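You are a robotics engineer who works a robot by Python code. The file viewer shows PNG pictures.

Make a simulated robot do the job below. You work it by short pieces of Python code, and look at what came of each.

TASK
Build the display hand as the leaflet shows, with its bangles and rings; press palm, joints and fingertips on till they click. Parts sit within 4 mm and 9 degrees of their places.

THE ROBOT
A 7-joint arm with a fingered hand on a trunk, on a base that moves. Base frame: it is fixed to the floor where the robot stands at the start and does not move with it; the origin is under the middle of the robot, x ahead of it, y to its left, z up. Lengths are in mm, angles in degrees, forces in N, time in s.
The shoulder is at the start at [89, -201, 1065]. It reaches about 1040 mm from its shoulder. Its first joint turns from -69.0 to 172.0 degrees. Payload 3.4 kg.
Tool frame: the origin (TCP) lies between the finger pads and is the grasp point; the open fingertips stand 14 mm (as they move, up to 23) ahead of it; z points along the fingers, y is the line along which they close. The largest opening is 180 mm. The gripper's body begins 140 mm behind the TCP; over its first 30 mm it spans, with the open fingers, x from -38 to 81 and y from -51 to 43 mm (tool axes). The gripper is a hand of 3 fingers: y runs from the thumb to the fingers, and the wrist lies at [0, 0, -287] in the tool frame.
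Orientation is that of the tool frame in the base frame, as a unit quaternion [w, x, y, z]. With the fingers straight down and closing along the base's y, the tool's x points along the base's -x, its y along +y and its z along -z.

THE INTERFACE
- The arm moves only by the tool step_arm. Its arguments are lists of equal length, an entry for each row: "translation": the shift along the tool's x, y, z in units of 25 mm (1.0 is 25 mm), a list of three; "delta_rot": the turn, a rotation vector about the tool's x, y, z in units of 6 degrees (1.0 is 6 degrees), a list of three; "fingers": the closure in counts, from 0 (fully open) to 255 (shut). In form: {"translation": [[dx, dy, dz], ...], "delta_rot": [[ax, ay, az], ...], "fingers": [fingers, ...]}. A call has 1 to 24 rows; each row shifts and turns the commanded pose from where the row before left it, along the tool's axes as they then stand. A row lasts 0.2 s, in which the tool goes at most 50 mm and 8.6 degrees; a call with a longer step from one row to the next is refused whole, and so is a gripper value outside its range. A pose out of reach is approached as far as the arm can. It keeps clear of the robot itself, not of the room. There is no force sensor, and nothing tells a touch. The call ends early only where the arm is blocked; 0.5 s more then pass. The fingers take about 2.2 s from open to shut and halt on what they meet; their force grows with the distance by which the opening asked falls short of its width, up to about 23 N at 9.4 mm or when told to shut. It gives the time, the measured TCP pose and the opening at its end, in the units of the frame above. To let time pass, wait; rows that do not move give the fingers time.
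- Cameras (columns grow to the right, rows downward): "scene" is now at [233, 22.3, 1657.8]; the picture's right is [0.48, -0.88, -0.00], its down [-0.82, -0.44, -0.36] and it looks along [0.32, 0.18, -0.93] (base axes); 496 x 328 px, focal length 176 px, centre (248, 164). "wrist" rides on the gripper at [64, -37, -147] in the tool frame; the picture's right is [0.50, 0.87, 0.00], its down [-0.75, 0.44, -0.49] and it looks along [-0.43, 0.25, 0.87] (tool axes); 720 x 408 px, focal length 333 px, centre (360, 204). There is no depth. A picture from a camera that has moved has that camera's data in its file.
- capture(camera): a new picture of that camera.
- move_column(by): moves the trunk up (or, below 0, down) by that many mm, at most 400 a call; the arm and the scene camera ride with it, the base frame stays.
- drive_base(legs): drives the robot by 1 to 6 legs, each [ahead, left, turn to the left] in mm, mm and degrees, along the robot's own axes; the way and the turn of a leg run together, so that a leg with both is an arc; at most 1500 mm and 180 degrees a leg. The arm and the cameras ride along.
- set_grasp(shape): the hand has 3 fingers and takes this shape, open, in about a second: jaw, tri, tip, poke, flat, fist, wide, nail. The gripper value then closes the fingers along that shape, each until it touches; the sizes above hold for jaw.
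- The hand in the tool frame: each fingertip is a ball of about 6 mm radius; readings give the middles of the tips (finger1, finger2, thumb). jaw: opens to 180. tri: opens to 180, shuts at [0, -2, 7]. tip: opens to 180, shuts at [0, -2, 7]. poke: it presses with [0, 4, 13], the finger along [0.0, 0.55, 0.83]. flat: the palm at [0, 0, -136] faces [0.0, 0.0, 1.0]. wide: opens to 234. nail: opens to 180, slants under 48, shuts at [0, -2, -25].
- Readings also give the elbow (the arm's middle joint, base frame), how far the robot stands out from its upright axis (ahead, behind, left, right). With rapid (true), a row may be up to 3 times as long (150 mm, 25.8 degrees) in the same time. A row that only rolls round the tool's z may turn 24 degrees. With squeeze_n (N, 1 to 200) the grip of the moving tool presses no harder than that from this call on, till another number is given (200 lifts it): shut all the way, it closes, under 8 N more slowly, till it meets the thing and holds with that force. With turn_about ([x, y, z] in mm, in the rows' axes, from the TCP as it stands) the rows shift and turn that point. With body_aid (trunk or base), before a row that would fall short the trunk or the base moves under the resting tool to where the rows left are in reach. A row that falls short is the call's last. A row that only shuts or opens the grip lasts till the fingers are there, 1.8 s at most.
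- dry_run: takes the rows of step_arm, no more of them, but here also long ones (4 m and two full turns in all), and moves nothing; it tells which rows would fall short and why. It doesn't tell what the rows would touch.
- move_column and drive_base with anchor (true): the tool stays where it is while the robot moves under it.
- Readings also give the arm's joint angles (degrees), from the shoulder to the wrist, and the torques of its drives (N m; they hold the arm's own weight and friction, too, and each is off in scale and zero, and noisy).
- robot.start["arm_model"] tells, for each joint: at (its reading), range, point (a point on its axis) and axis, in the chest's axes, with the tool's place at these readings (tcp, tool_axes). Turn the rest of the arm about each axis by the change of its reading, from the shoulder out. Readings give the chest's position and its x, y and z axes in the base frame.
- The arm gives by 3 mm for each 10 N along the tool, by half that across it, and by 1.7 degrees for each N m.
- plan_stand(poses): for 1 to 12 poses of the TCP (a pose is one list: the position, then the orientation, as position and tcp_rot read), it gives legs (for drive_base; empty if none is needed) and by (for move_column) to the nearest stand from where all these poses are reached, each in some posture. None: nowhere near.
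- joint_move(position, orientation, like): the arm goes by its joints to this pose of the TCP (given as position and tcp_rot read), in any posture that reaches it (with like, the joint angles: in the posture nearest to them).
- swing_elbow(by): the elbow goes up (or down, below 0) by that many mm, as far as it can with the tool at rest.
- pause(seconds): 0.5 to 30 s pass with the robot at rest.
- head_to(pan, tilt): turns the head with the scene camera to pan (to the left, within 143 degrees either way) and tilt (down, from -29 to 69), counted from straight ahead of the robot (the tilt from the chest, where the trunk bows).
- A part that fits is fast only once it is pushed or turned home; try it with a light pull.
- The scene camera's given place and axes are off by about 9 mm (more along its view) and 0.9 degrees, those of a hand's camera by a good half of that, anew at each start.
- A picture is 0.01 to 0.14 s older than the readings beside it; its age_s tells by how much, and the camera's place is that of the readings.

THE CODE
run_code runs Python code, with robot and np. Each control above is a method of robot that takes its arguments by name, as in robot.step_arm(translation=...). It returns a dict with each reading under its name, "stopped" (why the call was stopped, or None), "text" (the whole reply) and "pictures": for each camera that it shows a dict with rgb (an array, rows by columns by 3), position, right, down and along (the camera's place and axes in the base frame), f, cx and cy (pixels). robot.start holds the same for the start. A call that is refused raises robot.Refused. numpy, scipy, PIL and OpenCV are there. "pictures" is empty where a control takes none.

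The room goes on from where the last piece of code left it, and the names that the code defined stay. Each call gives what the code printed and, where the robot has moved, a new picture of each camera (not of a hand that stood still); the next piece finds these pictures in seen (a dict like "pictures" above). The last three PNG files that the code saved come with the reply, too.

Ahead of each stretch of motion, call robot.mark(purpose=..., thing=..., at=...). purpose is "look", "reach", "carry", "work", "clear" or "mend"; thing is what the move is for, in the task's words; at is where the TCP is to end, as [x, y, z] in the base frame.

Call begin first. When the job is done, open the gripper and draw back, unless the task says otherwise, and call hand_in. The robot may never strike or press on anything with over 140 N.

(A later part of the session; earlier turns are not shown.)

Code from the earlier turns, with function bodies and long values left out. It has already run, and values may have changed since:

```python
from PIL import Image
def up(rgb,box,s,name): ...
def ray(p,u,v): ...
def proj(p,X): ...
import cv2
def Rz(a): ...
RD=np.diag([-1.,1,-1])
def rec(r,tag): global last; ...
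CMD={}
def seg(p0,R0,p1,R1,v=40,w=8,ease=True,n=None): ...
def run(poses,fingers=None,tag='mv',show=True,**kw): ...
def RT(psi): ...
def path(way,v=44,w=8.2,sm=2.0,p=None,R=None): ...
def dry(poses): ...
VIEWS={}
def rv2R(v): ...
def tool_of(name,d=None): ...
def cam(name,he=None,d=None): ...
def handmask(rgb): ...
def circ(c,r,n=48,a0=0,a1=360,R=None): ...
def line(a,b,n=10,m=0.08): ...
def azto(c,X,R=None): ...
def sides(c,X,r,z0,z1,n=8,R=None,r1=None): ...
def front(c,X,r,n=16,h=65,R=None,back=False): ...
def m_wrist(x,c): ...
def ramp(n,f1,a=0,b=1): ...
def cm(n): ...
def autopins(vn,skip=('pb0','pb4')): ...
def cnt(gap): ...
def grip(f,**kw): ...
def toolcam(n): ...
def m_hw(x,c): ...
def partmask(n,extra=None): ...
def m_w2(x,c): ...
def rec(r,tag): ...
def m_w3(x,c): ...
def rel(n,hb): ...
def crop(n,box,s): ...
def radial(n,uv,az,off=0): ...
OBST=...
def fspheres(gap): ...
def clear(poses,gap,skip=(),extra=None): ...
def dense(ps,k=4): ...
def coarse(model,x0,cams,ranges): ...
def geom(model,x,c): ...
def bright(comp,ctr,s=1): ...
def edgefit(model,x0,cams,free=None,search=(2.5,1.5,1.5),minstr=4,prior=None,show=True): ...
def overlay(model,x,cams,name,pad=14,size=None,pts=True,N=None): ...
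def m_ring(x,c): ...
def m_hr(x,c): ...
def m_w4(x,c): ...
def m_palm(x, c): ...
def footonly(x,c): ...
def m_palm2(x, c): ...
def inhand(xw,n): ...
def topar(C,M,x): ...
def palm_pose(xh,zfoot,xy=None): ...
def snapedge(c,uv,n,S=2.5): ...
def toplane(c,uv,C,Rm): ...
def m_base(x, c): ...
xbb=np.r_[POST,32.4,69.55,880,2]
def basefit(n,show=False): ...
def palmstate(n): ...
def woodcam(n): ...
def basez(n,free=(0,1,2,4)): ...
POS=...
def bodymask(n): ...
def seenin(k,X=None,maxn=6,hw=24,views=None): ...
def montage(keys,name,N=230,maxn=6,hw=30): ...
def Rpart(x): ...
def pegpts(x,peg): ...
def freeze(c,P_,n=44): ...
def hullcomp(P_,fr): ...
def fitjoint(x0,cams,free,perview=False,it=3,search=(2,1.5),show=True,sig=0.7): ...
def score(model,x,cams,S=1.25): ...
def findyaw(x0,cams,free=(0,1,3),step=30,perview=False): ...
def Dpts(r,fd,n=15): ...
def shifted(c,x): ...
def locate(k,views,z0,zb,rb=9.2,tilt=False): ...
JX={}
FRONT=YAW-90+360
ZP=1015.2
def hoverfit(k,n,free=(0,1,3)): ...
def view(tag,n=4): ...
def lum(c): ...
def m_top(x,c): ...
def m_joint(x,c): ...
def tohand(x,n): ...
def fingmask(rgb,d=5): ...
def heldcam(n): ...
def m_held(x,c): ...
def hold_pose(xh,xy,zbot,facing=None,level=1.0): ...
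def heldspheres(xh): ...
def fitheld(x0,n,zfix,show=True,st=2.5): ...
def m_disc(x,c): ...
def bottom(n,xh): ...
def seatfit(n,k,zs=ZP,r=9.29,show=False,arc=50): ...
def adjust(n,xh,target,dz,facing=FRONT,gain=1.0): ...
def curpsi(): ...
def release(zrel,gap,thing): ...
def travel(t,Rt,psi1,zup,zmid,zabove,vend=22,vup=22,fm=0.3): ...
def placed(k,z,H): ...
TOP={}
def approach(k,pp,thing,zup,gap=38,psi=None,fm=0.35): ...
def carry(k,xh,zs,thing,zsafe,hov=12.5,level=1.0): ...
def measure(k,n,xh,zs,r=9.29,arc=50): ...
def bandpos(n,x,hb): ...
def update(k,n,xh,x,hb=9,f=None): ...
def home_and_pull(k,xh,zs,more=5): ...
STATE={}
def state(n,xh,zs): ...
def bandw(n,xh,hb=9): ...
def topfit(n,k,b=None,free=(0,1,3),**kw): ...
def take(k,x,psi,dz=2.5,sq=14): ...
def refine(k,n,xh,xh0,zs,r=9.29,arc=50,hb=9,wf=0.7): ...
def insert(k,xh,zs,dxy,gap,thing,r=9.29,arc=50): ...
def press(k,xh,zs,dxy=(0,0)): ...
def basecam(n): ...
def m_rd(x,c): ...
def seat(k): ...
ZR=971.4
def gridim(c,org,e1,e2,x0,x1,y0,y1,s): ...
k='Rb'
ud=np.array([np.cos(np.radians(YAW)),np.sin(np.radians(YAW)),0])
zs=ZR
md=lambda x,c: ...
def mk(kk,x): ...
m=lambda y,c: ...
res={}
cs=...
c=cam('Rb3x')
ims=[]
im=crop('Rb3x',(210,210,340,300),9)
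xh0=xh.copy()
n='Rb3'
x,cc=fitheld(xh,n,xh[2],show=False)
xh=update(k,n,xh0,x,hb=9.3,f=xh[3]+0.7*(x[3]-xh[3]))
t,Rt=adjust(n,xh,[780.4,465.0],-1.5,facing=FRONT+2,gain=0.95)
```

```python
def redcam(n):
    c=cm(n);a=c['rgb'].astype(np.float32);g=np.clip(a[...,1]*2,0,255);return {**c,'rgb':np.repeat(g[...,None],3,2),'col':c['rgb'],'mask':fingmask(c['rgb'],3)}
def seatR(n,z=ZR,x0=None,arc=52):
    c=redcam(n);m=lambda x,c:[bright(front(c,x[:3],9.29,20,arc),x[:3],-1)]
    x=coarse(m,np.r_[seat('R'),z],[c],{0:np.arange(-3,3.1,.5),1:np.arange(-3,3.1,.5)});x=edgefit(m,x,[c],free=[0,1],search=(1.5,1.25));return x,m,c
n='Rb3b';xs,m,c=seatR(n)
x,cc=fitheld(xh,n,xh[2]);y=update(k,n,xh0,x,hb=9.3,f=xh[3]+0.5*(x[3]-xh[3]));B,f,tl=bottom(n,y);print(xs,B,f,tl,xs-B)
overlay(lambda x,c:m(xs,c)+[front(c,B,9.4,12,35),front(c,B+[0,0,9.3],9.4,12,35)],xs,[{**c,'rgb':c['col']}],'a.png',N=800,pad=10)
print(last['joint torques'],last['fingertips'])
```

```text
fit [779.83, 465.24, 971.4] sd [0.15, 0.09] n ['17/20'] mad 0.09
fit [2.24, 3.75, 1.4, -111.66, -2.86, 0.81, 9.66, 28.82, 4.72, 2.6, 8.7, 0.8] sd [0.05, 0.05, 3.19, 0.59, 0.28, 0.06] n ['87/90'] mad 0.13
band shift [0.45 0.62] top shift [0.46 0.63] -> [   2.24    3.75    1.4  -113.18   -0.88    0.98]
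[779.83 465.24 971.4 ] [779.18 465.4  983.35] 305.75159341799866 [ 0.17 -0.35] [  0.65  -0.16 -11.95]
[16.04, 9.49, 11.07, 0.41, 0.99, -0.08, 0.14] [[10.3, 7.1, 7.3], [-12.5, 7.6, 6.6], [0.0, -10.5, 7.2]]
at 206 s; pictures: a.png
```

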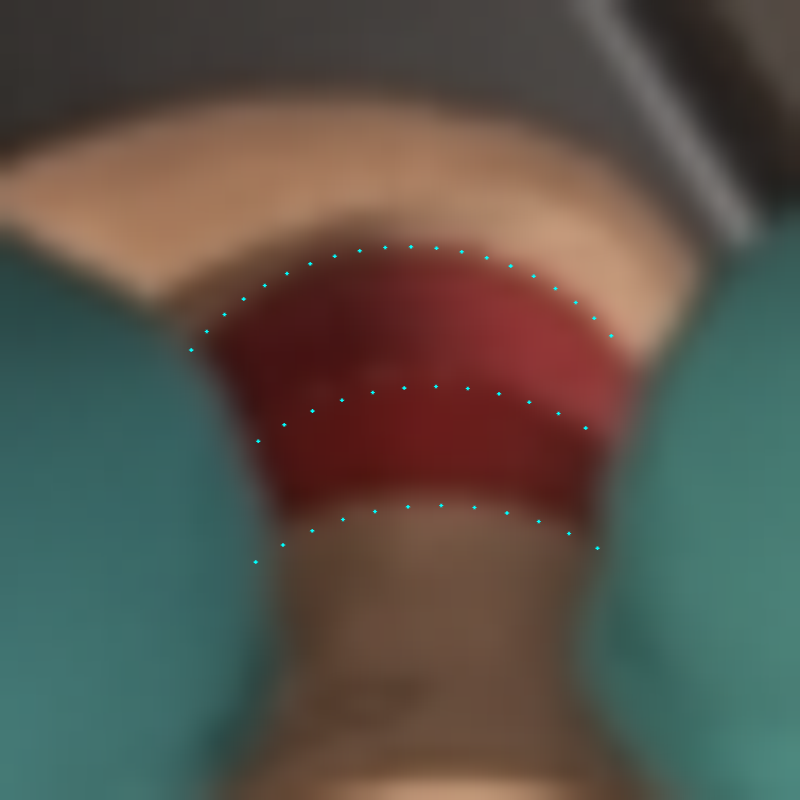

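```python
xh=y
BZ=[-3.5]
def state(n,xh,zs):
    x,_=fitheld(xh,n,xh[2],show=False);p,R=tool_of(n);b=basez(n);zt=p[2]-(b[4]-880-BZ[0])
    tc=toolcam(n);o,d=ray(tc,*proj(tc,x[:3]));hz=np.r_[o[:2]-xh[:2],0];hz/=np.linalg.norm(hz);s=((xh[:3]-o)@hz)/(d@hz);zs_=(o+s*d)[2]
    STATE.update(zt=zt,give=zt-CMD['p'][2],slip=zs_-xh[2],gap=zt+zs_-xh[7]-zs)
    print(f'tool z {zt:.2f} give {zt-CMD["p"][2]:.2f} (read {p[2]-CMD["p"][2]:.1f}) err {np.round(p[:2]-CMD["p"][:2],1)} base {np.round(b[:3]-xbb[:3],1)} | in hand dxy {np.round(x[:2]-xh[:2],2)} yaw {x[3]-xh[3]:.1f} slip {zs_-xh[2]:.2f} | gap to seat {zt+zs_-xh[7]-zs:.2f} | tq',last['joint torques'][:4])
    return x
robot.mark(purpose='work',thing='red base joint',at=[float(CMD['p'][0]),float(CMD['p'][1]),float(CMD['p'][2]-12)])
p=CMD['p'].copy();Rt=CMD['R']
run([(p-[0,0,d],Rt) for d in np.linspace(0,9.5,6)[1:]],show=False);view('Rb4');state('Rb4',xh,zs);up(VIEWS['Rb4']['rgb'],(290,120,430,260),6,'a.png')
```

```text
tool z 1003.23 give 2.50 (read 2.0) err [-0.4 -0.5] base [2.2 1.4 0. ] | in hand dxy [0.23 0.58] yaw 0.0 slip 0.93 | gap to seat 5.33 | tq [14.62, 8.82, 9.45, 0.03]
at 208 s; pictures: scene, wrist, a.png
```

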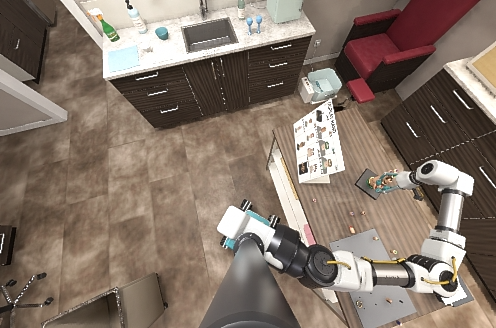

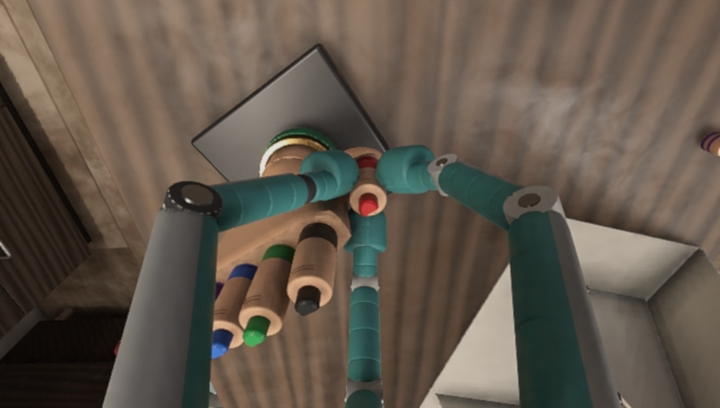

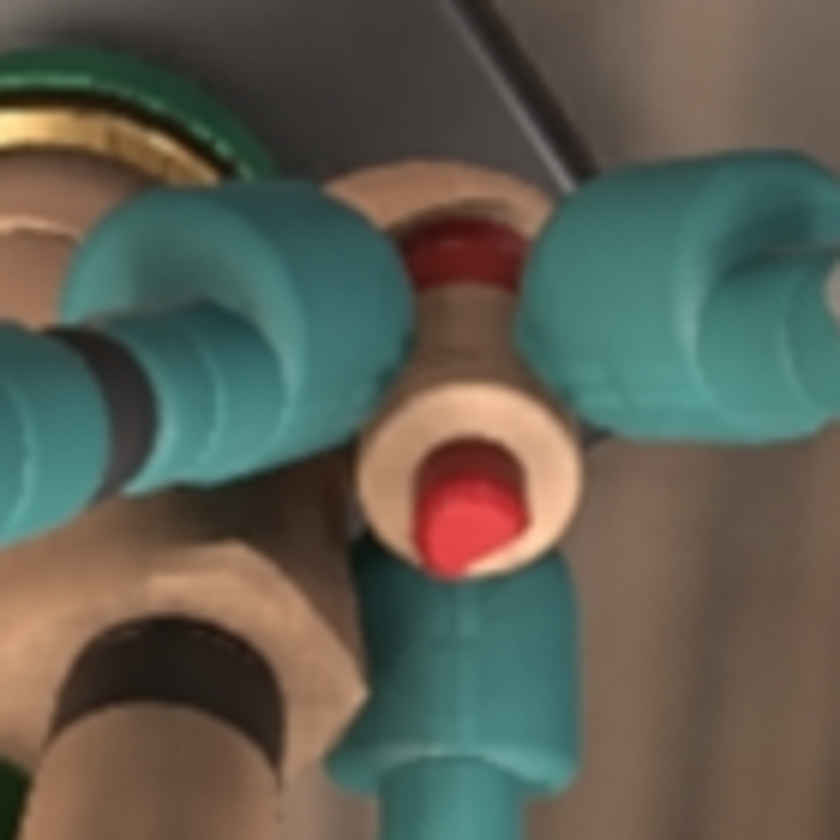

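```python
print(last['fingertips'])
press(k,xh,zs);up(VIEWS['Rb5']['rgb'],(290,120,430,260),6,'a.png');print(last['fingertips'])
```

```text
[[10.3, 7.1, 7.3], [-13.3, 8.6, 7.5], [0.1, -8.3, 6.9]]
tool z 996.64 give 5.25 (read 4.5) err [-1.1 -1.1] base [2.3 1.  0. ] | in hand dxy [0.75 0.68] yaw 3.2 slip 1.81 | gap to seat -0.37 | tq [11.49, 9.3, 7.23, 0.72]
[[10.3, 7.1, 7.3], [-12.9, 8.7, 5.5], [0.1, -8.3, 6.9]]
at 209 s; pictures: scene, wrist, a.png
```

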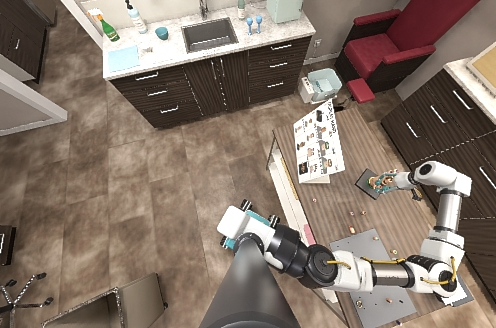

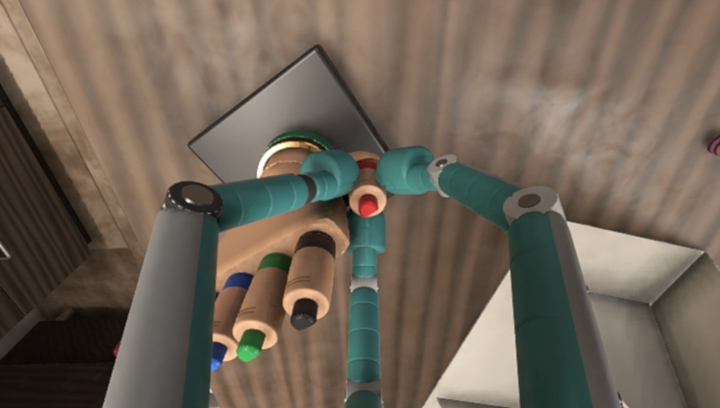

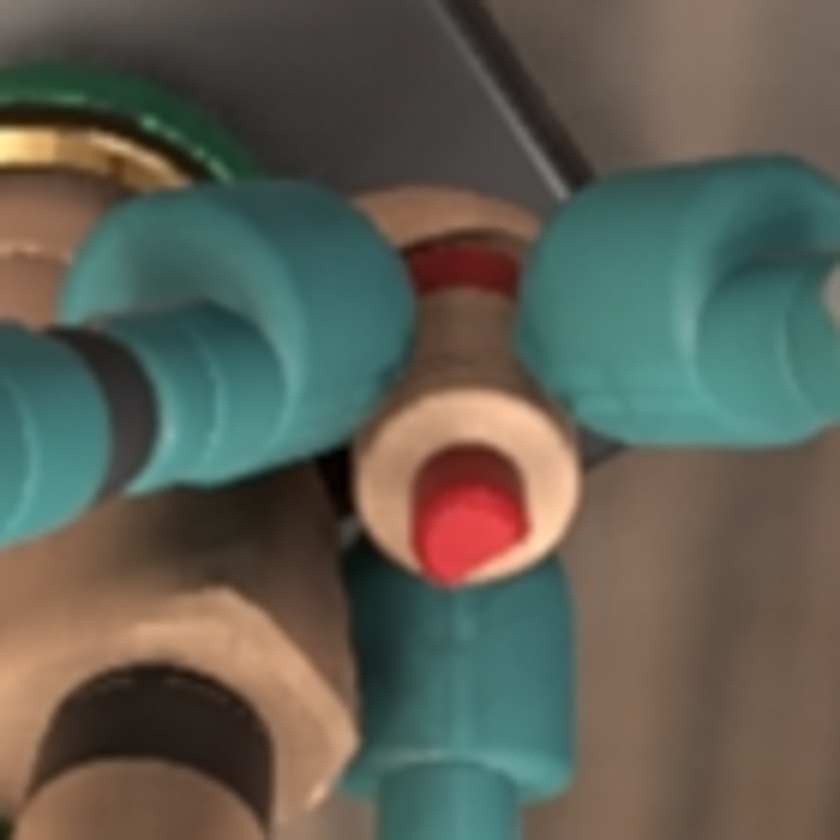

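```python
z=home_and_pull(k,xh,zs,more=5.5)
Image.fromarray(np.hstack([crop(n,(325,135,405,225),6) for n in['Rb5','Rb6','Rb7']])).save('a.png')
```

```text
tool z 995.87 give 9.97 (read 10.7) err [-0.  -0.6] base [2.8 1.4 0. ] | in hand dxy [1.21 0.98] yaw 3.2 slip 2.78 | gap to seat -0.18 | tq [8.03, 6.06, 3.92, -0.3]
tool z 998.50 give -3.14 (read -3.6) err [ 0.2 -1. ] base [2.4 2.1 0. ] | in hand dxy [0.07 0.45] yaw 3.5 slip 0.54 | gap to seat 0.22 | tq [19.84, 13.12, 13.78, 0.74]
HOLDS
at 211 s; pictures: scene, wrist, a.png
```

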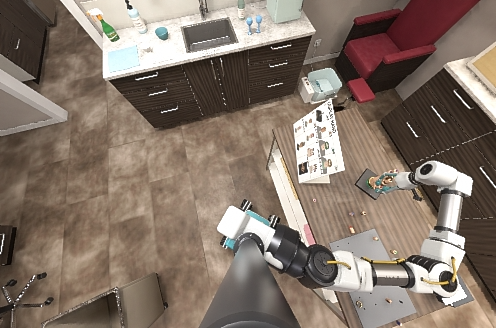

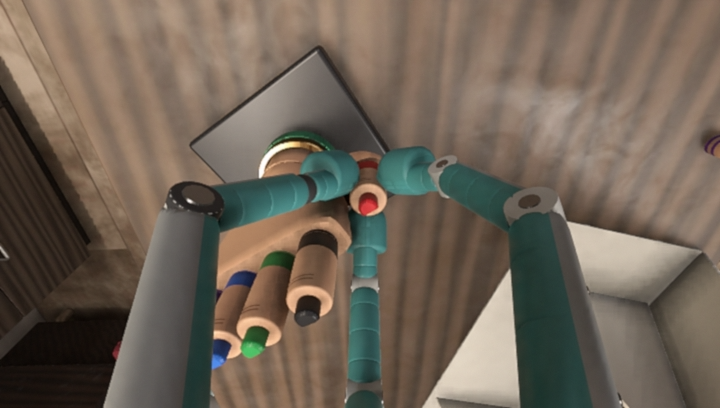

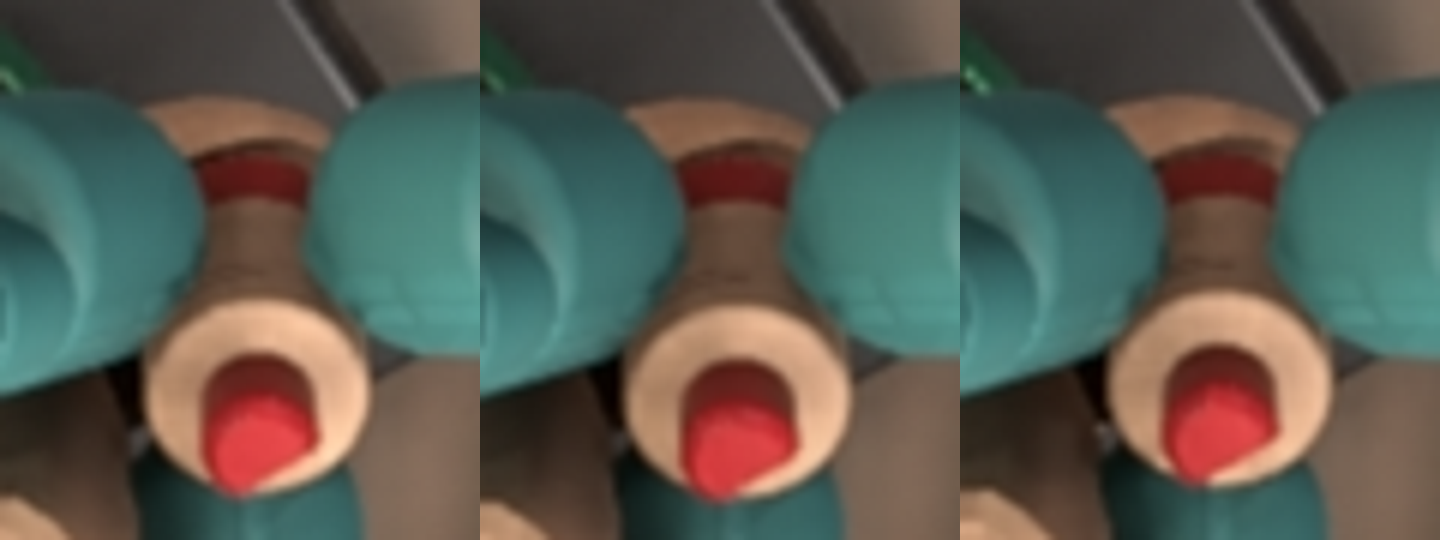

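```python
print(POS)
POS['silver']=(611,104,872);POS['gold']=(492,-35,872)
montage(['silver','gold'],'a.png',N=250,maxn=6,hw=28)
for n in ['bg1','bg2','bg3','bo1','bo2','bo3','bo4']:print(n,np.round(tool_of(n)[0],1),VIEWS[n]['gap'],VIEWS[n]['tips'])
```

```text
{'Pb': (646, 314, 885), 'Bb': (778, 175, 887), 'Gb': (772, 335, 890), 'Kb': (465, 337, 887), 'Rb': (555, 245, 890), 'Pm': (465, 490, 878), 'Bm': (638, 360, 880), 'Gm': (771, 130, 880), 'Km': (708, 347, 880), 'Pt': (432, 137, 873), 'Bt': (640, -150, 875), 'Gt': (708, 215, 880), 'Kt': (633, -55, 880), 'Rt': (610, 288, 872)}
bg1 [905.7 318.  936. ] 91.3 [[44.4, 26.1, 6.4], [-45.0, 25.8, 7.3], [-0.3, -52.6, 7.5]]
bg2 [916.2 318.7 877.8] 61.1 [[31.7, 18.8, 6.7], [-30.9, 19.9, 7.0], [0.1, -35.1, 7.1]]
bg3 [835.5 499.6 968.4] 61.1 [[31.7, 18.8, 6.7], [-30.9, 19.9, 7.0], [0.1, -35.1, 7.1]]
bo1 [892.2 130.6 936.4] 89.4 [[43.9, 26.8, 7.5], [-43.9, 25.8, 6.9], [-0.3, -50.5, 6.5]]
bo2 [894.4 131.9 876. ] 78.1 [[38.7, 23.8, 6.8], [-39.5, 22.8, 7.9], [0.3, -46.0, 6.8]]
bo3 [815.2 101.2 934.2] 85.3 [[42.4, 25.2, 6.8], [-41.6, 24.1, 6.6], [-0.4, -50.5, 6.9]]
bo4 [818.9  98.9 876.4] 85.3 [[42.4, 25.2, 6.8], [-41.6, 24.1, 6.6], [-0.4, -50.5, 6.9]]
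at 211 s; pictures: a.png
```

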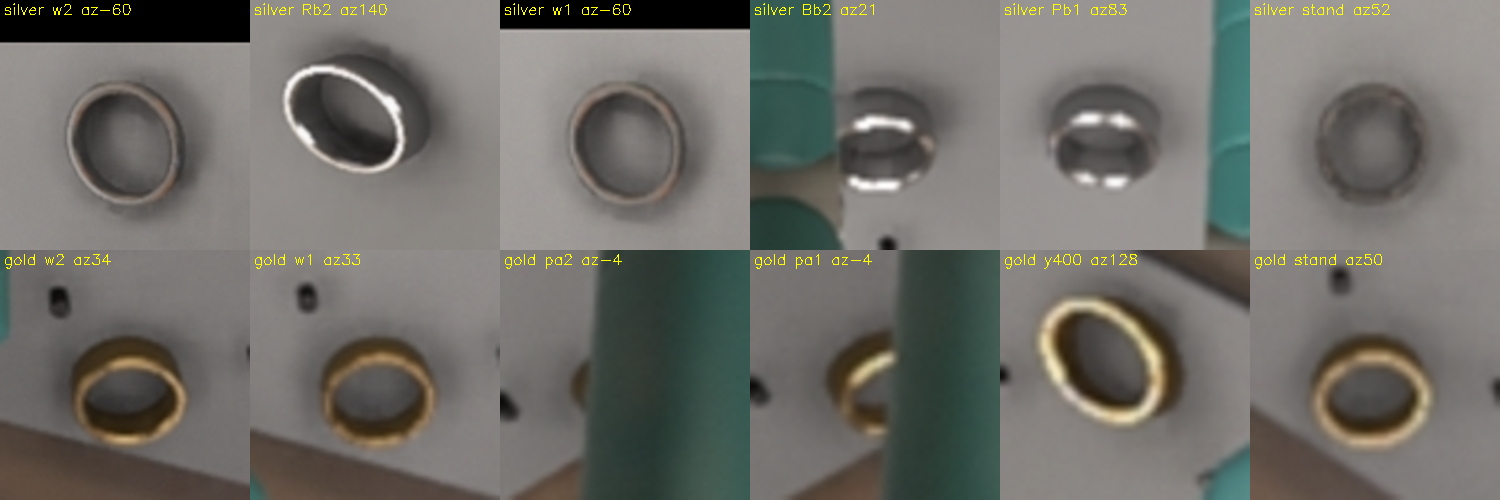

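```python
def m_rg(x,c):
    # x,y,ztop,ro,ri,h
    X=np.array(x[:3]);o=[bright(circ(X,x[3],36),X),bright(circ(X,x[4],36),X,-1)]
    if c.get('bot'):o+=[front(c,X-[0,0,x[5]],x[3],12,55)]
    return o
RG={}
for nm,vs,x0 in[('silver',['w2','Rb2','Rb1','w1'],[611,104,877,13.3,11,9]),('gold',['w2','w1','y400','stand'],[492,-35,877,13.3,11,9])]:
    cs=[lum(cm(n)) for n in vs]
    mm=lambda x,c:[bright(circ(x[:3],x[3],36),x[:3]),bright(circ(x[:3],x[4],36),x[:3],-1)]
    x=coarse(mm,x0,cs,{0:np.arange(-5,5.1,1),1:np.arange(-5,5.1,1),2:[-3,-1.5,0,1.5,3]})
    x=edgefit(m_rg,x,cs,free=[0,1,2,3,4]);cs=[{**c,'bot':1} for c in cs];x=edgefit(m_rg,x,cs,free=[5],minstr=2);RG[nm]=x
    overlay(m_rg,x,[{**c,'rgb':c['col']} for c in cs],'a.png' if nm=='silver' else 'b.png')
```

```text
fit [607.73, 101.98, 878.56, 12.0, 10.76, 9.0] sd [0.04, 0.04, 0.09, 0.04, 0.04] n ['72/72', '71/72', '68/72', '72/72'] mad 0.41
fit [607.73, 101.98, 878.56, 12.0, 10.76, 9.51] sd [0.15] n ['83/84', '81/84', '80/84', '83/84'] mad 0.41
fit [489.03, -36.79, 877.14, 12.47, 10.24, 9.0] sd [0.08, 0.09, 0.13, 0.07, 0.06] n ['69/72', '65/72', '72/72', '72/72'] mad 0.26
fit [489.03, -36.79, 877.14, 12.47, 10.24, 7.43] sd [0.12] n ['81/84', '78/84', '84/84', '84/84'] mad 0.22
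at 211 s; pictures: a.png, b.png
```

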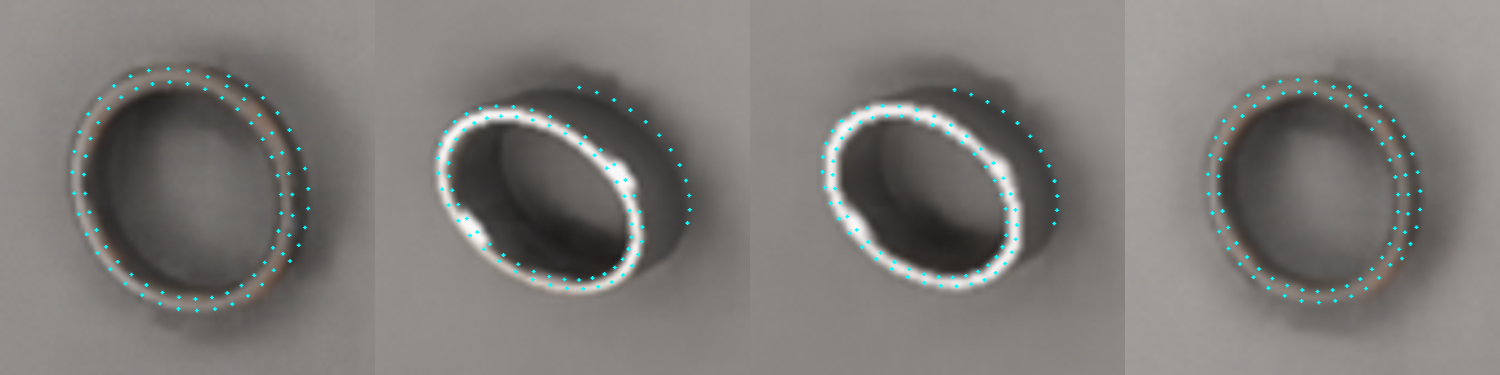

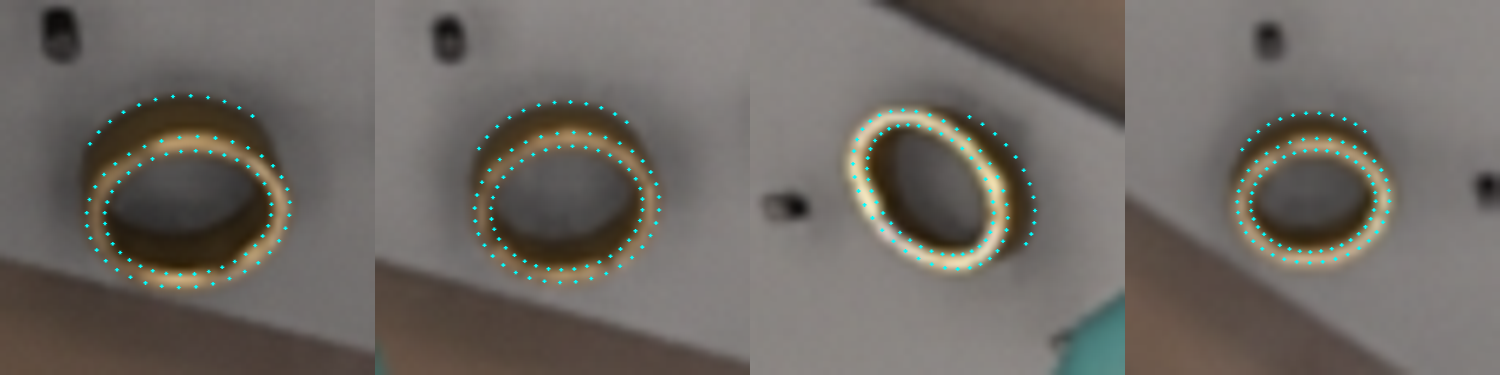

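```python
placed('Rb',ZR,29.0)
for kk,zz in[('Kb',1051.5),('Gb',1056.5),('Bb',1053.8),('Pb',1044.5)]:placed(kk,ZP,zz-ZP)
OBST['pins']=[(x,y,2.5,876) for x in(502,564) for y in np.arange(226,-63,-48)]+[(692,-78,5,885)]
OBST['silver']=[(*RG['silver'][:2],12.5,878.5)];OBST['gold']=[(*RG['gold'][:2],12.5,877.2)]
X=RG['silver'];t=np.r_[X[:2],905.]
p=np.r_[CMD['p'][:2],z];CMD0=dict(CMD)
for psi in(62,45,30):
    way=[(p+[0,0,34],CMD['R'],14),(p+[0,0,42]-40*ud,CMD['R'],25),(np.r_[X[:2]+[20,40],960],RT(psi)),(np.r_[X[:2],935],RT(psi)),(t,RT(psi),20)]
    ps=path(way,p=p);print(psi,len(ps),dry(ps+[(t-[0,0,24],RT(psi))]),clear(dense(ps)[3:],32),clear([(t-[0,0,22],RT(psi))],36))
```

```text
62 17 every row is in reach [((-3.3, 4), 'palm'), ((3.1, 0), 'Kb'), ((6.1, 0), 'Rb')] [((5.8, 0), 'pins'), ((7.5, 0), 'silver'), ((105.1, 0), 'Gt')]
45 17 every row is in reach [((-3.3, 4), 'palm'), ((3.1, 0), 'Kb'), ((6.1, 0), 'Rb')] [((6.2, 0), 'pins'), ((7.5, 0), 'silver'), ((93.9, 0), 'Gt')]
30 17 every row is in reach [((-3.3, 4), 'palm'), ((3.1, 0), 'Kb'), ((6.1, 0), 'Rb')] [((7.5, 0), 'silver'), ((11.2, 0), 'pins'), ((87.6, 0), 'Gt')]
at 211 s; pictures: scene, wrist
```

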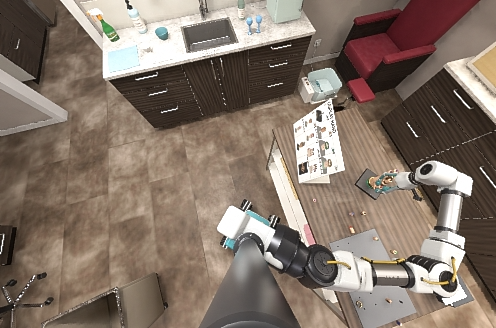

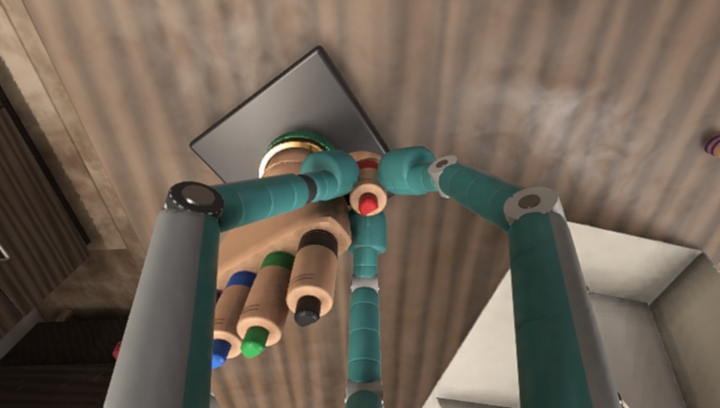

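```python
release(z,36,'red base joint')
psi=48;p=CMD['p'].copy()
robot.mark(purpose='reach',thing='silver ring',at=[float(X[0]),float(X[1]),883.5])
way=[(p+[0,0,34]-2*ud,CMD['R'],14),(p+[0,0,42]-40*ud,CMD['R'],25),(np.r_[X[:2]+[20,40],960],RT(psi)),(np.r_[X[:2],935],RT(psi)),(t,RT(psi),20)]
r=run(path(way));view('sr1')
c=lum(cm('sr1'));c['mask']=fingmask(c['col'],3)
x=coarse(m_rg,X,[c],{0:np.arange(-4,4.1,.7),1:np.arange(-4,4.1,.7)});x=edgefit(m_rg,x,[c],free=[0,1,3,4]);overlay(m_rg,x,[{**c,'rgb':c['col'],'bot':1}],'a.png',N=600)
print(tool_of('sr1')[0]-CMD['p'])
```

```text
t 217.1 pos [607.0, 101.7, 906.7] err [-0.73 -0.28  1.7 ] ang [ 0.24 -0.27  0.16] gap 37.0 q [60.7, 121.3, -97.7, 106.1, -83.3, 53.7, 70.5] chest [60.6, 402.6, 1321.2]
fit [607.27, 102.07, 878.56, 12.02, 10.85, 9.51] sd [0.05, 0.07, 0.06, 0.05] n ['69/72'] mad 0.11
[-0.92 -0.5   1.46]
at 217 s; pictures: scene, wrist, a.png
```

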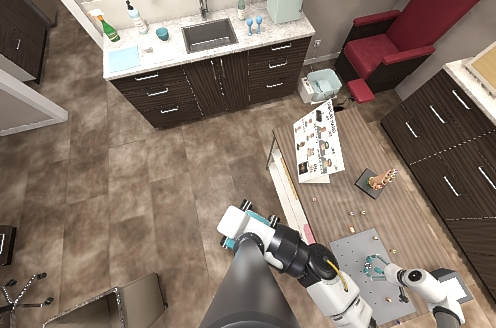

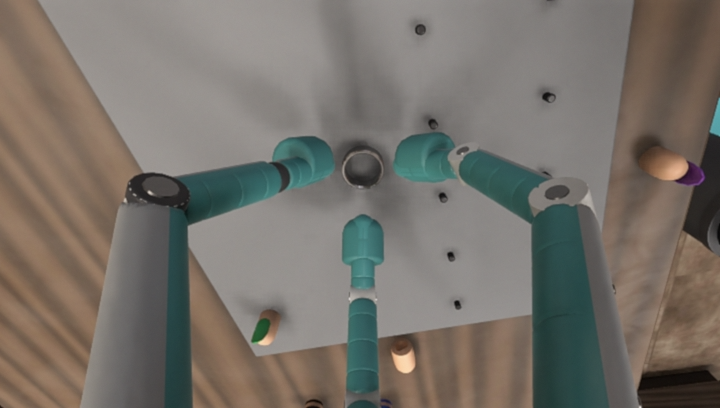

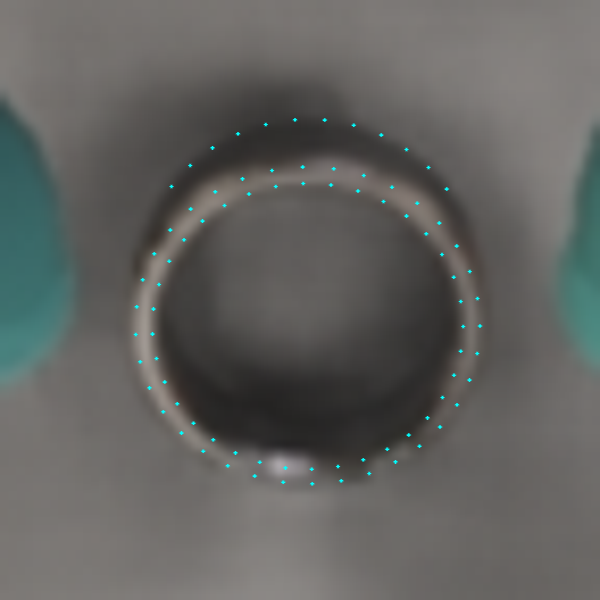

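```python
xr=x.copy();err=tool_of('sr1')[0]-CMD['p']
t=np.r_[xr[:2]-0.7*err[:2],882.4]-Rz(psi)@[0,.6,0]
r=run(path([(t,RT(psi))],v=9));view('sr2a');r=grip(255,squeeze_n=9);view('sr2')
up(VIEWS['sr2']['rgb'],(290,120,430,260),6,'a.png');print(tool_of('sr2')[0],last['joint torques'])
```

```text
t 218.5 pos [608.6, 102.4, 882.4] err [0.24 0.38 0.  ] ang [ 0.2  -0.16  0.16] gap 37.1 q [60.3, 118.9, -100.4, 104.5, -83.8, 50.6, 70.8] chest [60.5, 402.6, 1321.2]
t 219.4 pos [608.7, 101.3, 883.4] err [ 0.34 -0.72  1.  ] ang [0.1  0.05 0.05] gap 24.3 q [60.3, 118.9, -100.4, 104.3, -83.7, 50.8, 70.7] chest [59.0, 402.4, 1320.7]
tips [[20.4, 10.5, 6.7], [-15.3, 7.6, 7.2], [-0.1, -16.3, 7.1]]
[608.04 101.   883.44] [-1.19, 13.68, 8.53, -2.23, 0.58, -0.83, 0.05]
at 219 s; pictures: scene, wrist, a.png
```

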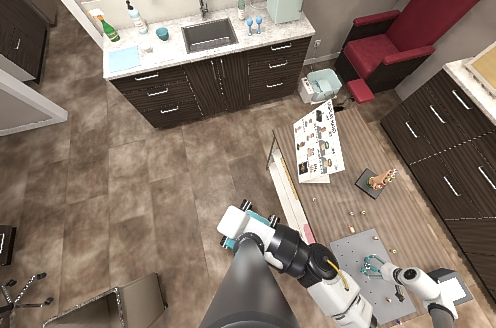

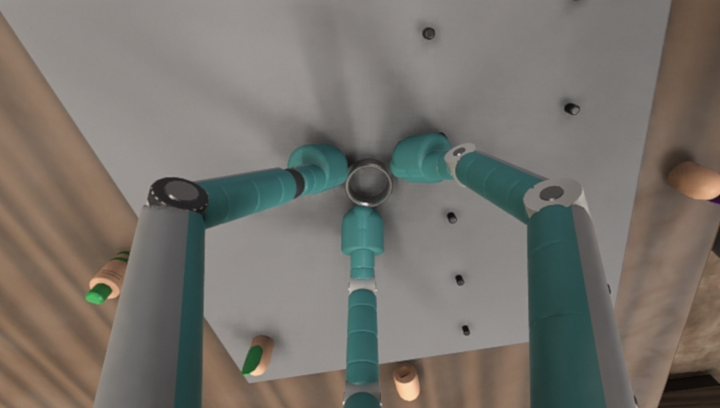

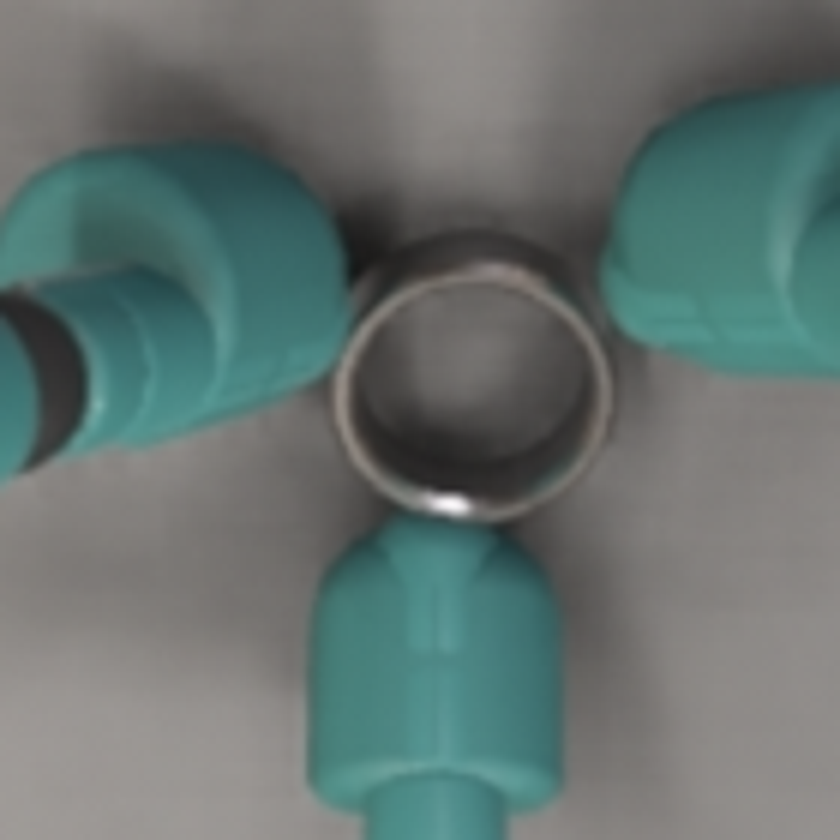

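```python
robot.mark(purpose='carry',thing='silver ring',at=[float(seat('K')[0]),float(seat('K')[1]),1031.])
p=CMD['p'].copy();r=run([(p+[0,0,d],CMD['R']) for d in(1.5,2.5,4,7,12)],255);view('sr2b');print(last['fingertips'])
up(VIEWS['sr2b']['rgb'],(290,120,430,260),6,'a.png')
```

```text
t 221.0 pos [608.3, 101.4, 894.2] err [-0.06 -0.62 -0.2 ] ang [ 0.24 -0.27  0.05] gap 17.2 q [60.0, 120.1, -98.9, 105.2, -83.3, 51.8, 70.5] chest [60.3, 402.6, 1320.8]
[[18.6, 11.3, 7.2], [-12.8, 7.9, 6.7], [0.1, -10.6, 7.0]]
at 221 s; pictures: scene, wrist, a.png
```

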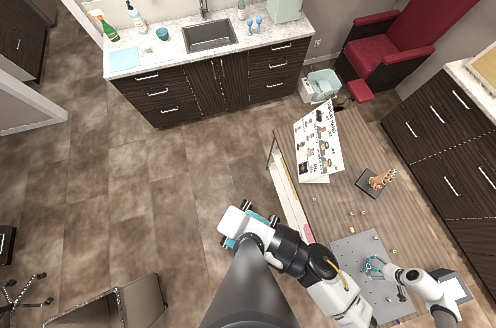

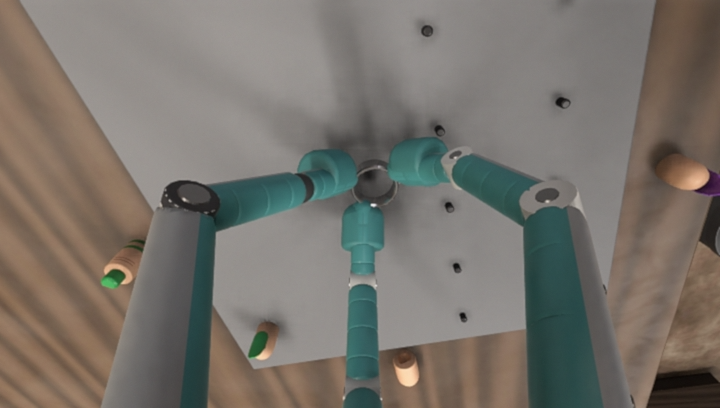

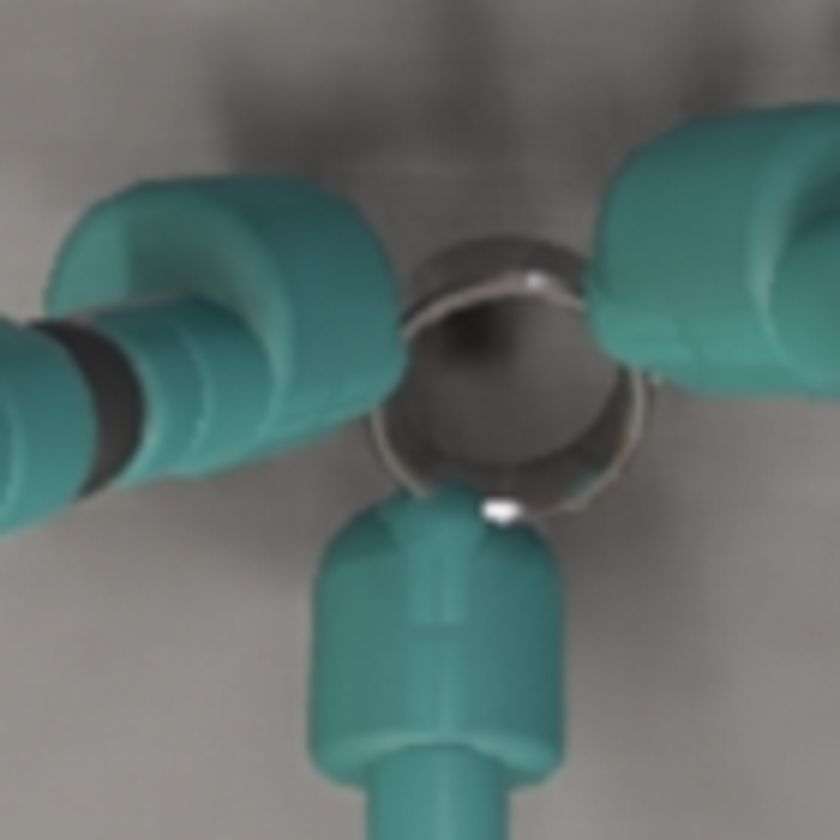

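```python
def m_rh(x,c):
    # x,y,ztop,tx,ty,h  (ridge of the top face: two close edges), outer bottom front, inner bottom back
    R=rv2R([x[3],x[4],0]);X=np.array(x[:3]);B=X-R@[0,0,x[5]]
    return [bright(circ(X,12.0,40,R=R),X),bright(circ(X,10.8,40,R=R),X,-1),front(c,B,12.25,10,35,R),front(c,B,10.4,12,45,R,back=True)]
ims=[];XS=[]
for n in['sr2','sr2b']:
    c=heldcam(n);x=np.array([-2,2,-4.9,0,0,9.5]);x=coarse(m_rh,x,[c],{0:np.arange(-4,4.1,.5),1:np.arange(-4,4.1,.5)})
    x=edgefit(m_rh,x,[c],free=[0,1,3,4],search=(1.5,1.25),minstr=2);XS.append(x);ims.append(overlay(m_rh,x,[{**c,'rgb':np.clip(c['col']*1.6,0,255).astype(np.uint8)}],None,N=700,pad=8))
Image.fromarray(np.hstack(ims)).save('a.png')
```

```text
fit [-1.83, 2.26, -4.9, 1.01, -1.93, 9.5] sd [0.05, 0.05, 0.72, 0.63] n ['88/102'] mad 0.12
fit [-2.6, 5.33, -4.9, -1.4, -0.3, 9.5] sd [0.08, 0.07, 0.97, 0.75] n ['65/102'] mad 0.16
at 221 s; pictures: a.png
```

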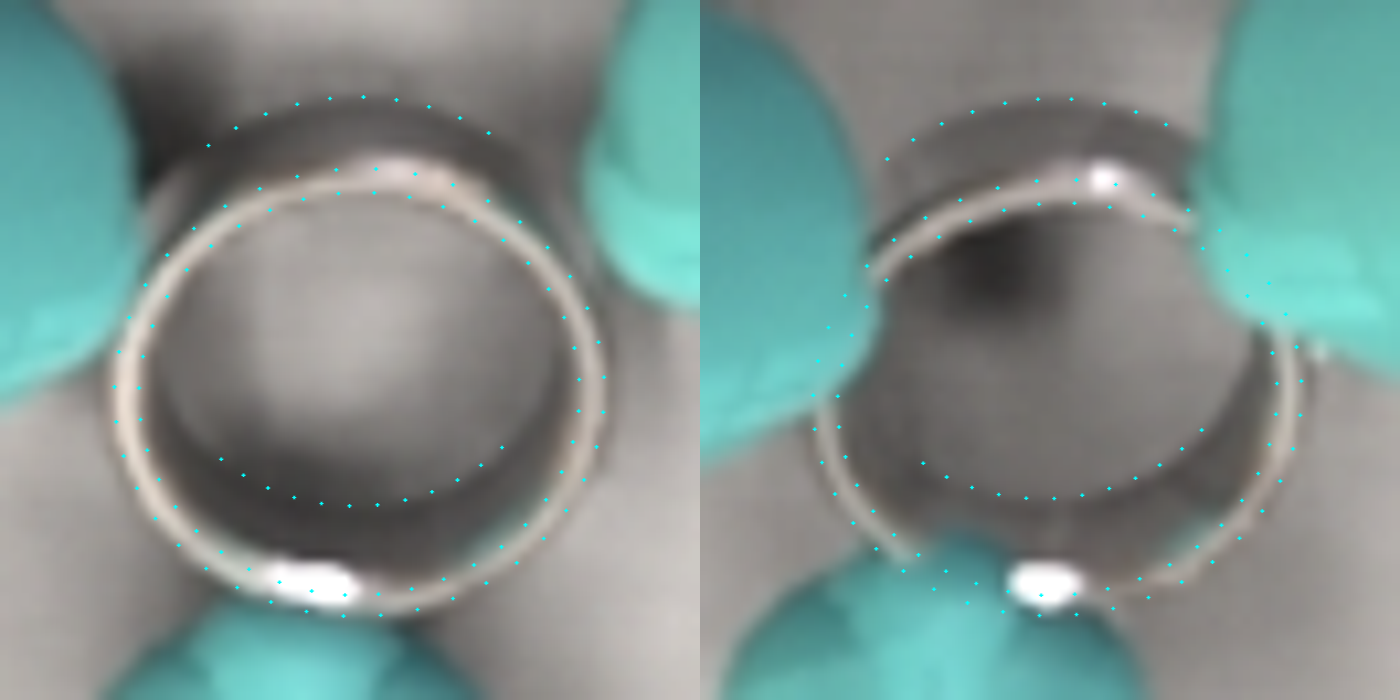

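```python
xg=XS[1].copy()
def ringpose(xg,xy,zbot,psi):
    Rh=rv2R([xg[3],xg[4],0]);B=xg[:3]-Rh@[0,0,xg[5]];M=Rz(psi);return np.r_[xy,zbot]-M@B,M@RD
def clear2(poses,tips,skip=(),extra=None):
    """as clear, with each finger at its own radius"""
    global fspheres
    f0=fspheres
    def fs(gap):
        out=[]
        for i,tp in enumerate([tips[0],tips[1],tips[2]]):
            S=f0(2*(np.hypot(tp[0],tp[1])-5));m=(len(S)-4)//3;blk=S[i*m:(i+1)*m].copy();blk[1,3]=10.6;out.append(blk)
        return np.vstack(out+[S[-4:]])
    fspheres=fs
    try:return clear(poses,16,skip,extra)
    finally:fspheres=f0
tips=last['fingertips']
for psi in(60,66,165,170,175,180,185):
    print(psi,clear2([ringpose(xg,seat('K'),zb,psi) for zb in np.arange(1017,1060,4)],tips,skip=['silver','Kb']))
psi=175;t,Rt=ringpose(xg,seat('K'),1056,psi)
ps=travel(t,Rt,psi,CMD['p'][2]+35,1070,1098,vend=9,fm=.5);print(len(ps),dry(ps+[(t-[0,0,40],Rt)]),clear2(dense(ps)[2:],tips,skip=['silver','Kb']))
```

```text
60 [((-2.4, 6), 'Gb'), ((3.2, 0), 'palm'), ((10.7, 0), 'Rb')]
66 [((-0.1, 6), 'Gb'), ((3.2, 0), 'palm'), ((11.1, 0), 'Rb')]
165 [((-0.2, 6), 'Gb'), ((3.2, 0), 'palm'), ((15.2, 0), 'Rb')]
170 [((1.6, 0), 'Gb'), ((3.2, 0), 'palm'), ((14.2, 0), 'Rb')]
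175 [((3.2, 0), 'palm'), ((3.5, 6), 'Gb'), ((13.3, 0), 'Rb')]
180 [((2.8, 0), 'Gb'), ((3.2, 0), 'palm'), ((12.6, 0), 'Rb')]
185 [((0.9, 0), 'Gb'), ((3.2, 0), 'palm'), ((12.0, 0), 'Rb')]
23 every row is in reach [((8.4, 89), 'Gb'), ((18.3, 0), 'pins'), ((25.8, 89), 'Bb')]
at 221 s; pictures: scene, wrist
```

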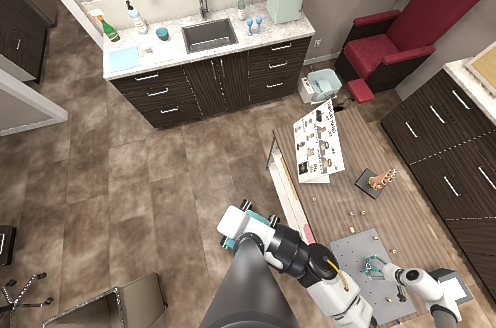

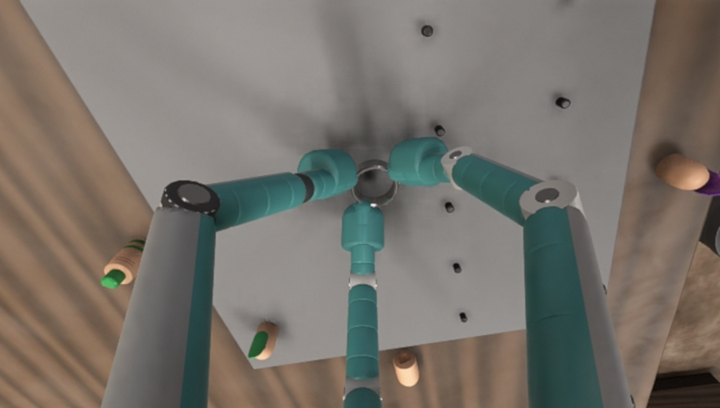

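```python
psi=176;t,Rt=ringpose(xg,seat('K'),1056,psi)
ps=travel(t,Rt,psi,CMD['p'][2]+35,1070,1098,vend=9,fm=.5)
r=run(ps,squeeze_n=6.5);view('sr3');print(last['fingertips'])
def fitrh(n,x0,show=True):
    c=heldcam(n);x=coarse(m_rh,x0,[c],{0:np.arange(-3,3.1,.5),1:np.arange(-3,3.1,.5)})
    return edgefit(m_rh,x,[c],free=[0,1,3,4],search=(1.5,1.25),minstr=2,show=show,prior=lambda x:[x[3]*.1,x[4]*.1]),c
x,c=fitrh('sr3',xg);overlay(m_rh,x,[{**c,'rgb':c['col']}],'a.png',N=800,pad=25)
```

```text
t 226.8 pos [802.6, 483.3, 1070.4] err [-0.35 -2.17  0.  ] ang [-0.12 -0.23 -0.13] gap 18.2 q [75.5, 62.6, -58.1, 68.0, -104.2, 104.0, -37.4] chest [62.1, 405.2, 1319.1]
[[18.6, 11.3, 7.2], [-11.4, 8.4, 7.4], [-0.2, -11.3, 6.6]]
fit [-4.48, 6.6, -4.9, 1.66, -0.96, 9.5] sd [0.11, 0.09, 1.17, 0.69] n ['54/102'] mad 0.24
at 227 s; pictures: scene, wrist, a.png
```

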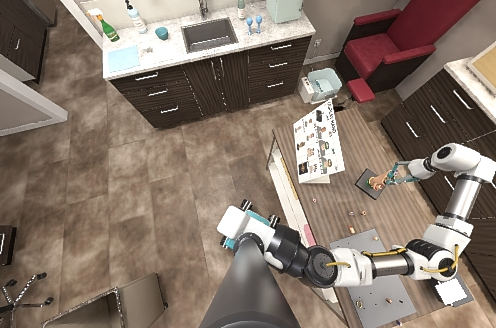

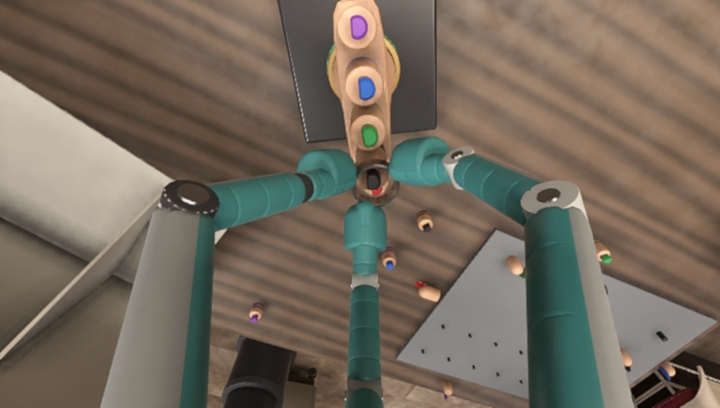

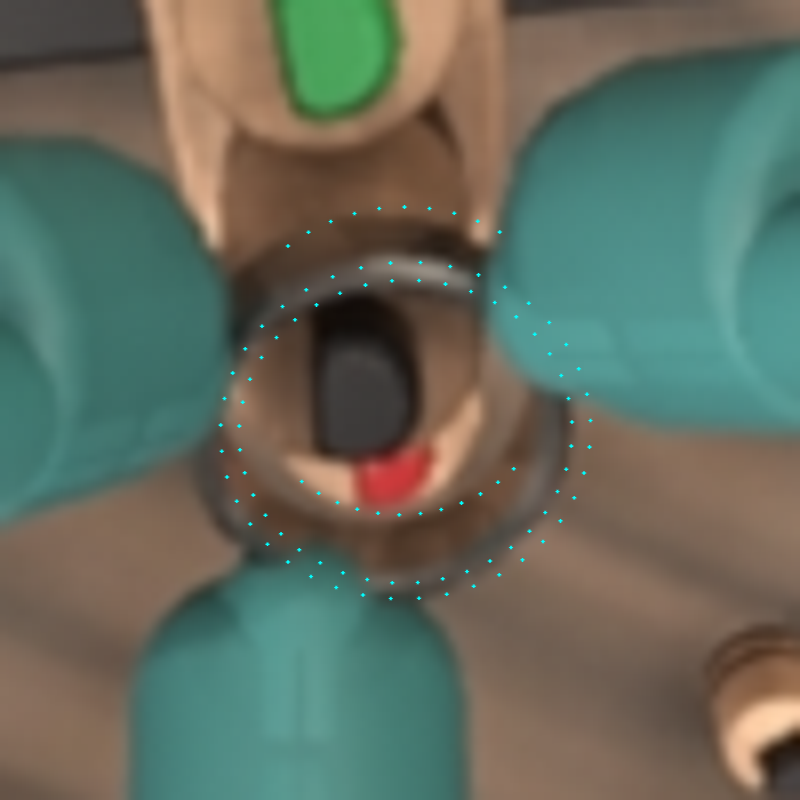

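```python
view('sr3',n=16);c=heldcam('sr3')
g=lambda im:(255*np.clip(im/190,0,1)**.7).astype(np.uint8)
x=xg.copy();x[:2]=[-3.1,6.0]
i1=overlay(m_rh,x,[{**c,'rgb':g(c['col'])}],None,N=750,pad=10);i2=overlay(m_rh,x,[{**c,'rgb':g(c['col'])}],None,N=750,pad=10,pts=False)
Image.fromarray(np.hstack([i1,i2])).save('a.png')
ims=[]
cc=lum(cm('sr3'));cc['mask']=fingmask(cc['col'],3)
for kk in['Pb','Bb','Gb']:
    x=JX[kk].copy();x[:3]=np.r_[seat(kk),TOP[kk]];x[3]=FRONT;x[4:6]=0
    x=coarse(m_top,x,[cc],{0:np.arange(-3,3.1,.6),1:np.arange(-3,3.1,.6)})
    x,cs=fitjoint(x,[{**cc,'nobody':1}],[0,1,3,6]);print(kk,x[:2]-seat(kk),x[3]);ims.append(overlay(m_joint,x,[{**cs[0],'rgb':cc['col']}],None,N=400,pad=8))
Image.fromarray(np.hstack(ims)).save('b.png');print(basez('sr3')-xbb)
```

```text
fit [866.97, 518.16, 1044.5, 302.31, 0.0, 0.0, 9.09, 28.5, 4.72, 2.6, 8.7, 0.8] sd [0.07, 0.05, 1.77, 0.06] n ['70/70'] mad 0.22
Pb [ 0.71 -0.84] 302.31204550459603
fit [846.26, 504.12, 1053.8, 301.72, 0.0, 0.0, 9.33, 37.33, 4.72, 2.6, 8.7, 0.8] sd [0.05, 0.06, 1.32, 0.08] n ['70/70'] mad 0.19
Bb [ 0.39 -1.93] 301.7225965912796
fit [827.17, 492.58, 1056.5, 312.15, 0.0, 0.0, 9.12, 39.76, 4.72, 2.6, 8.7, 0.8] sd [0.06, 0.06, 2.0, 0.09] n ['70/70'] mad 0.17
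Gb [ 1.65 -0.56] 312.14761067444385
[ 0.42 -0.62 -0.04  0.    1.32  0.  ]
at 227 s; pictures: a.png, b.png
```

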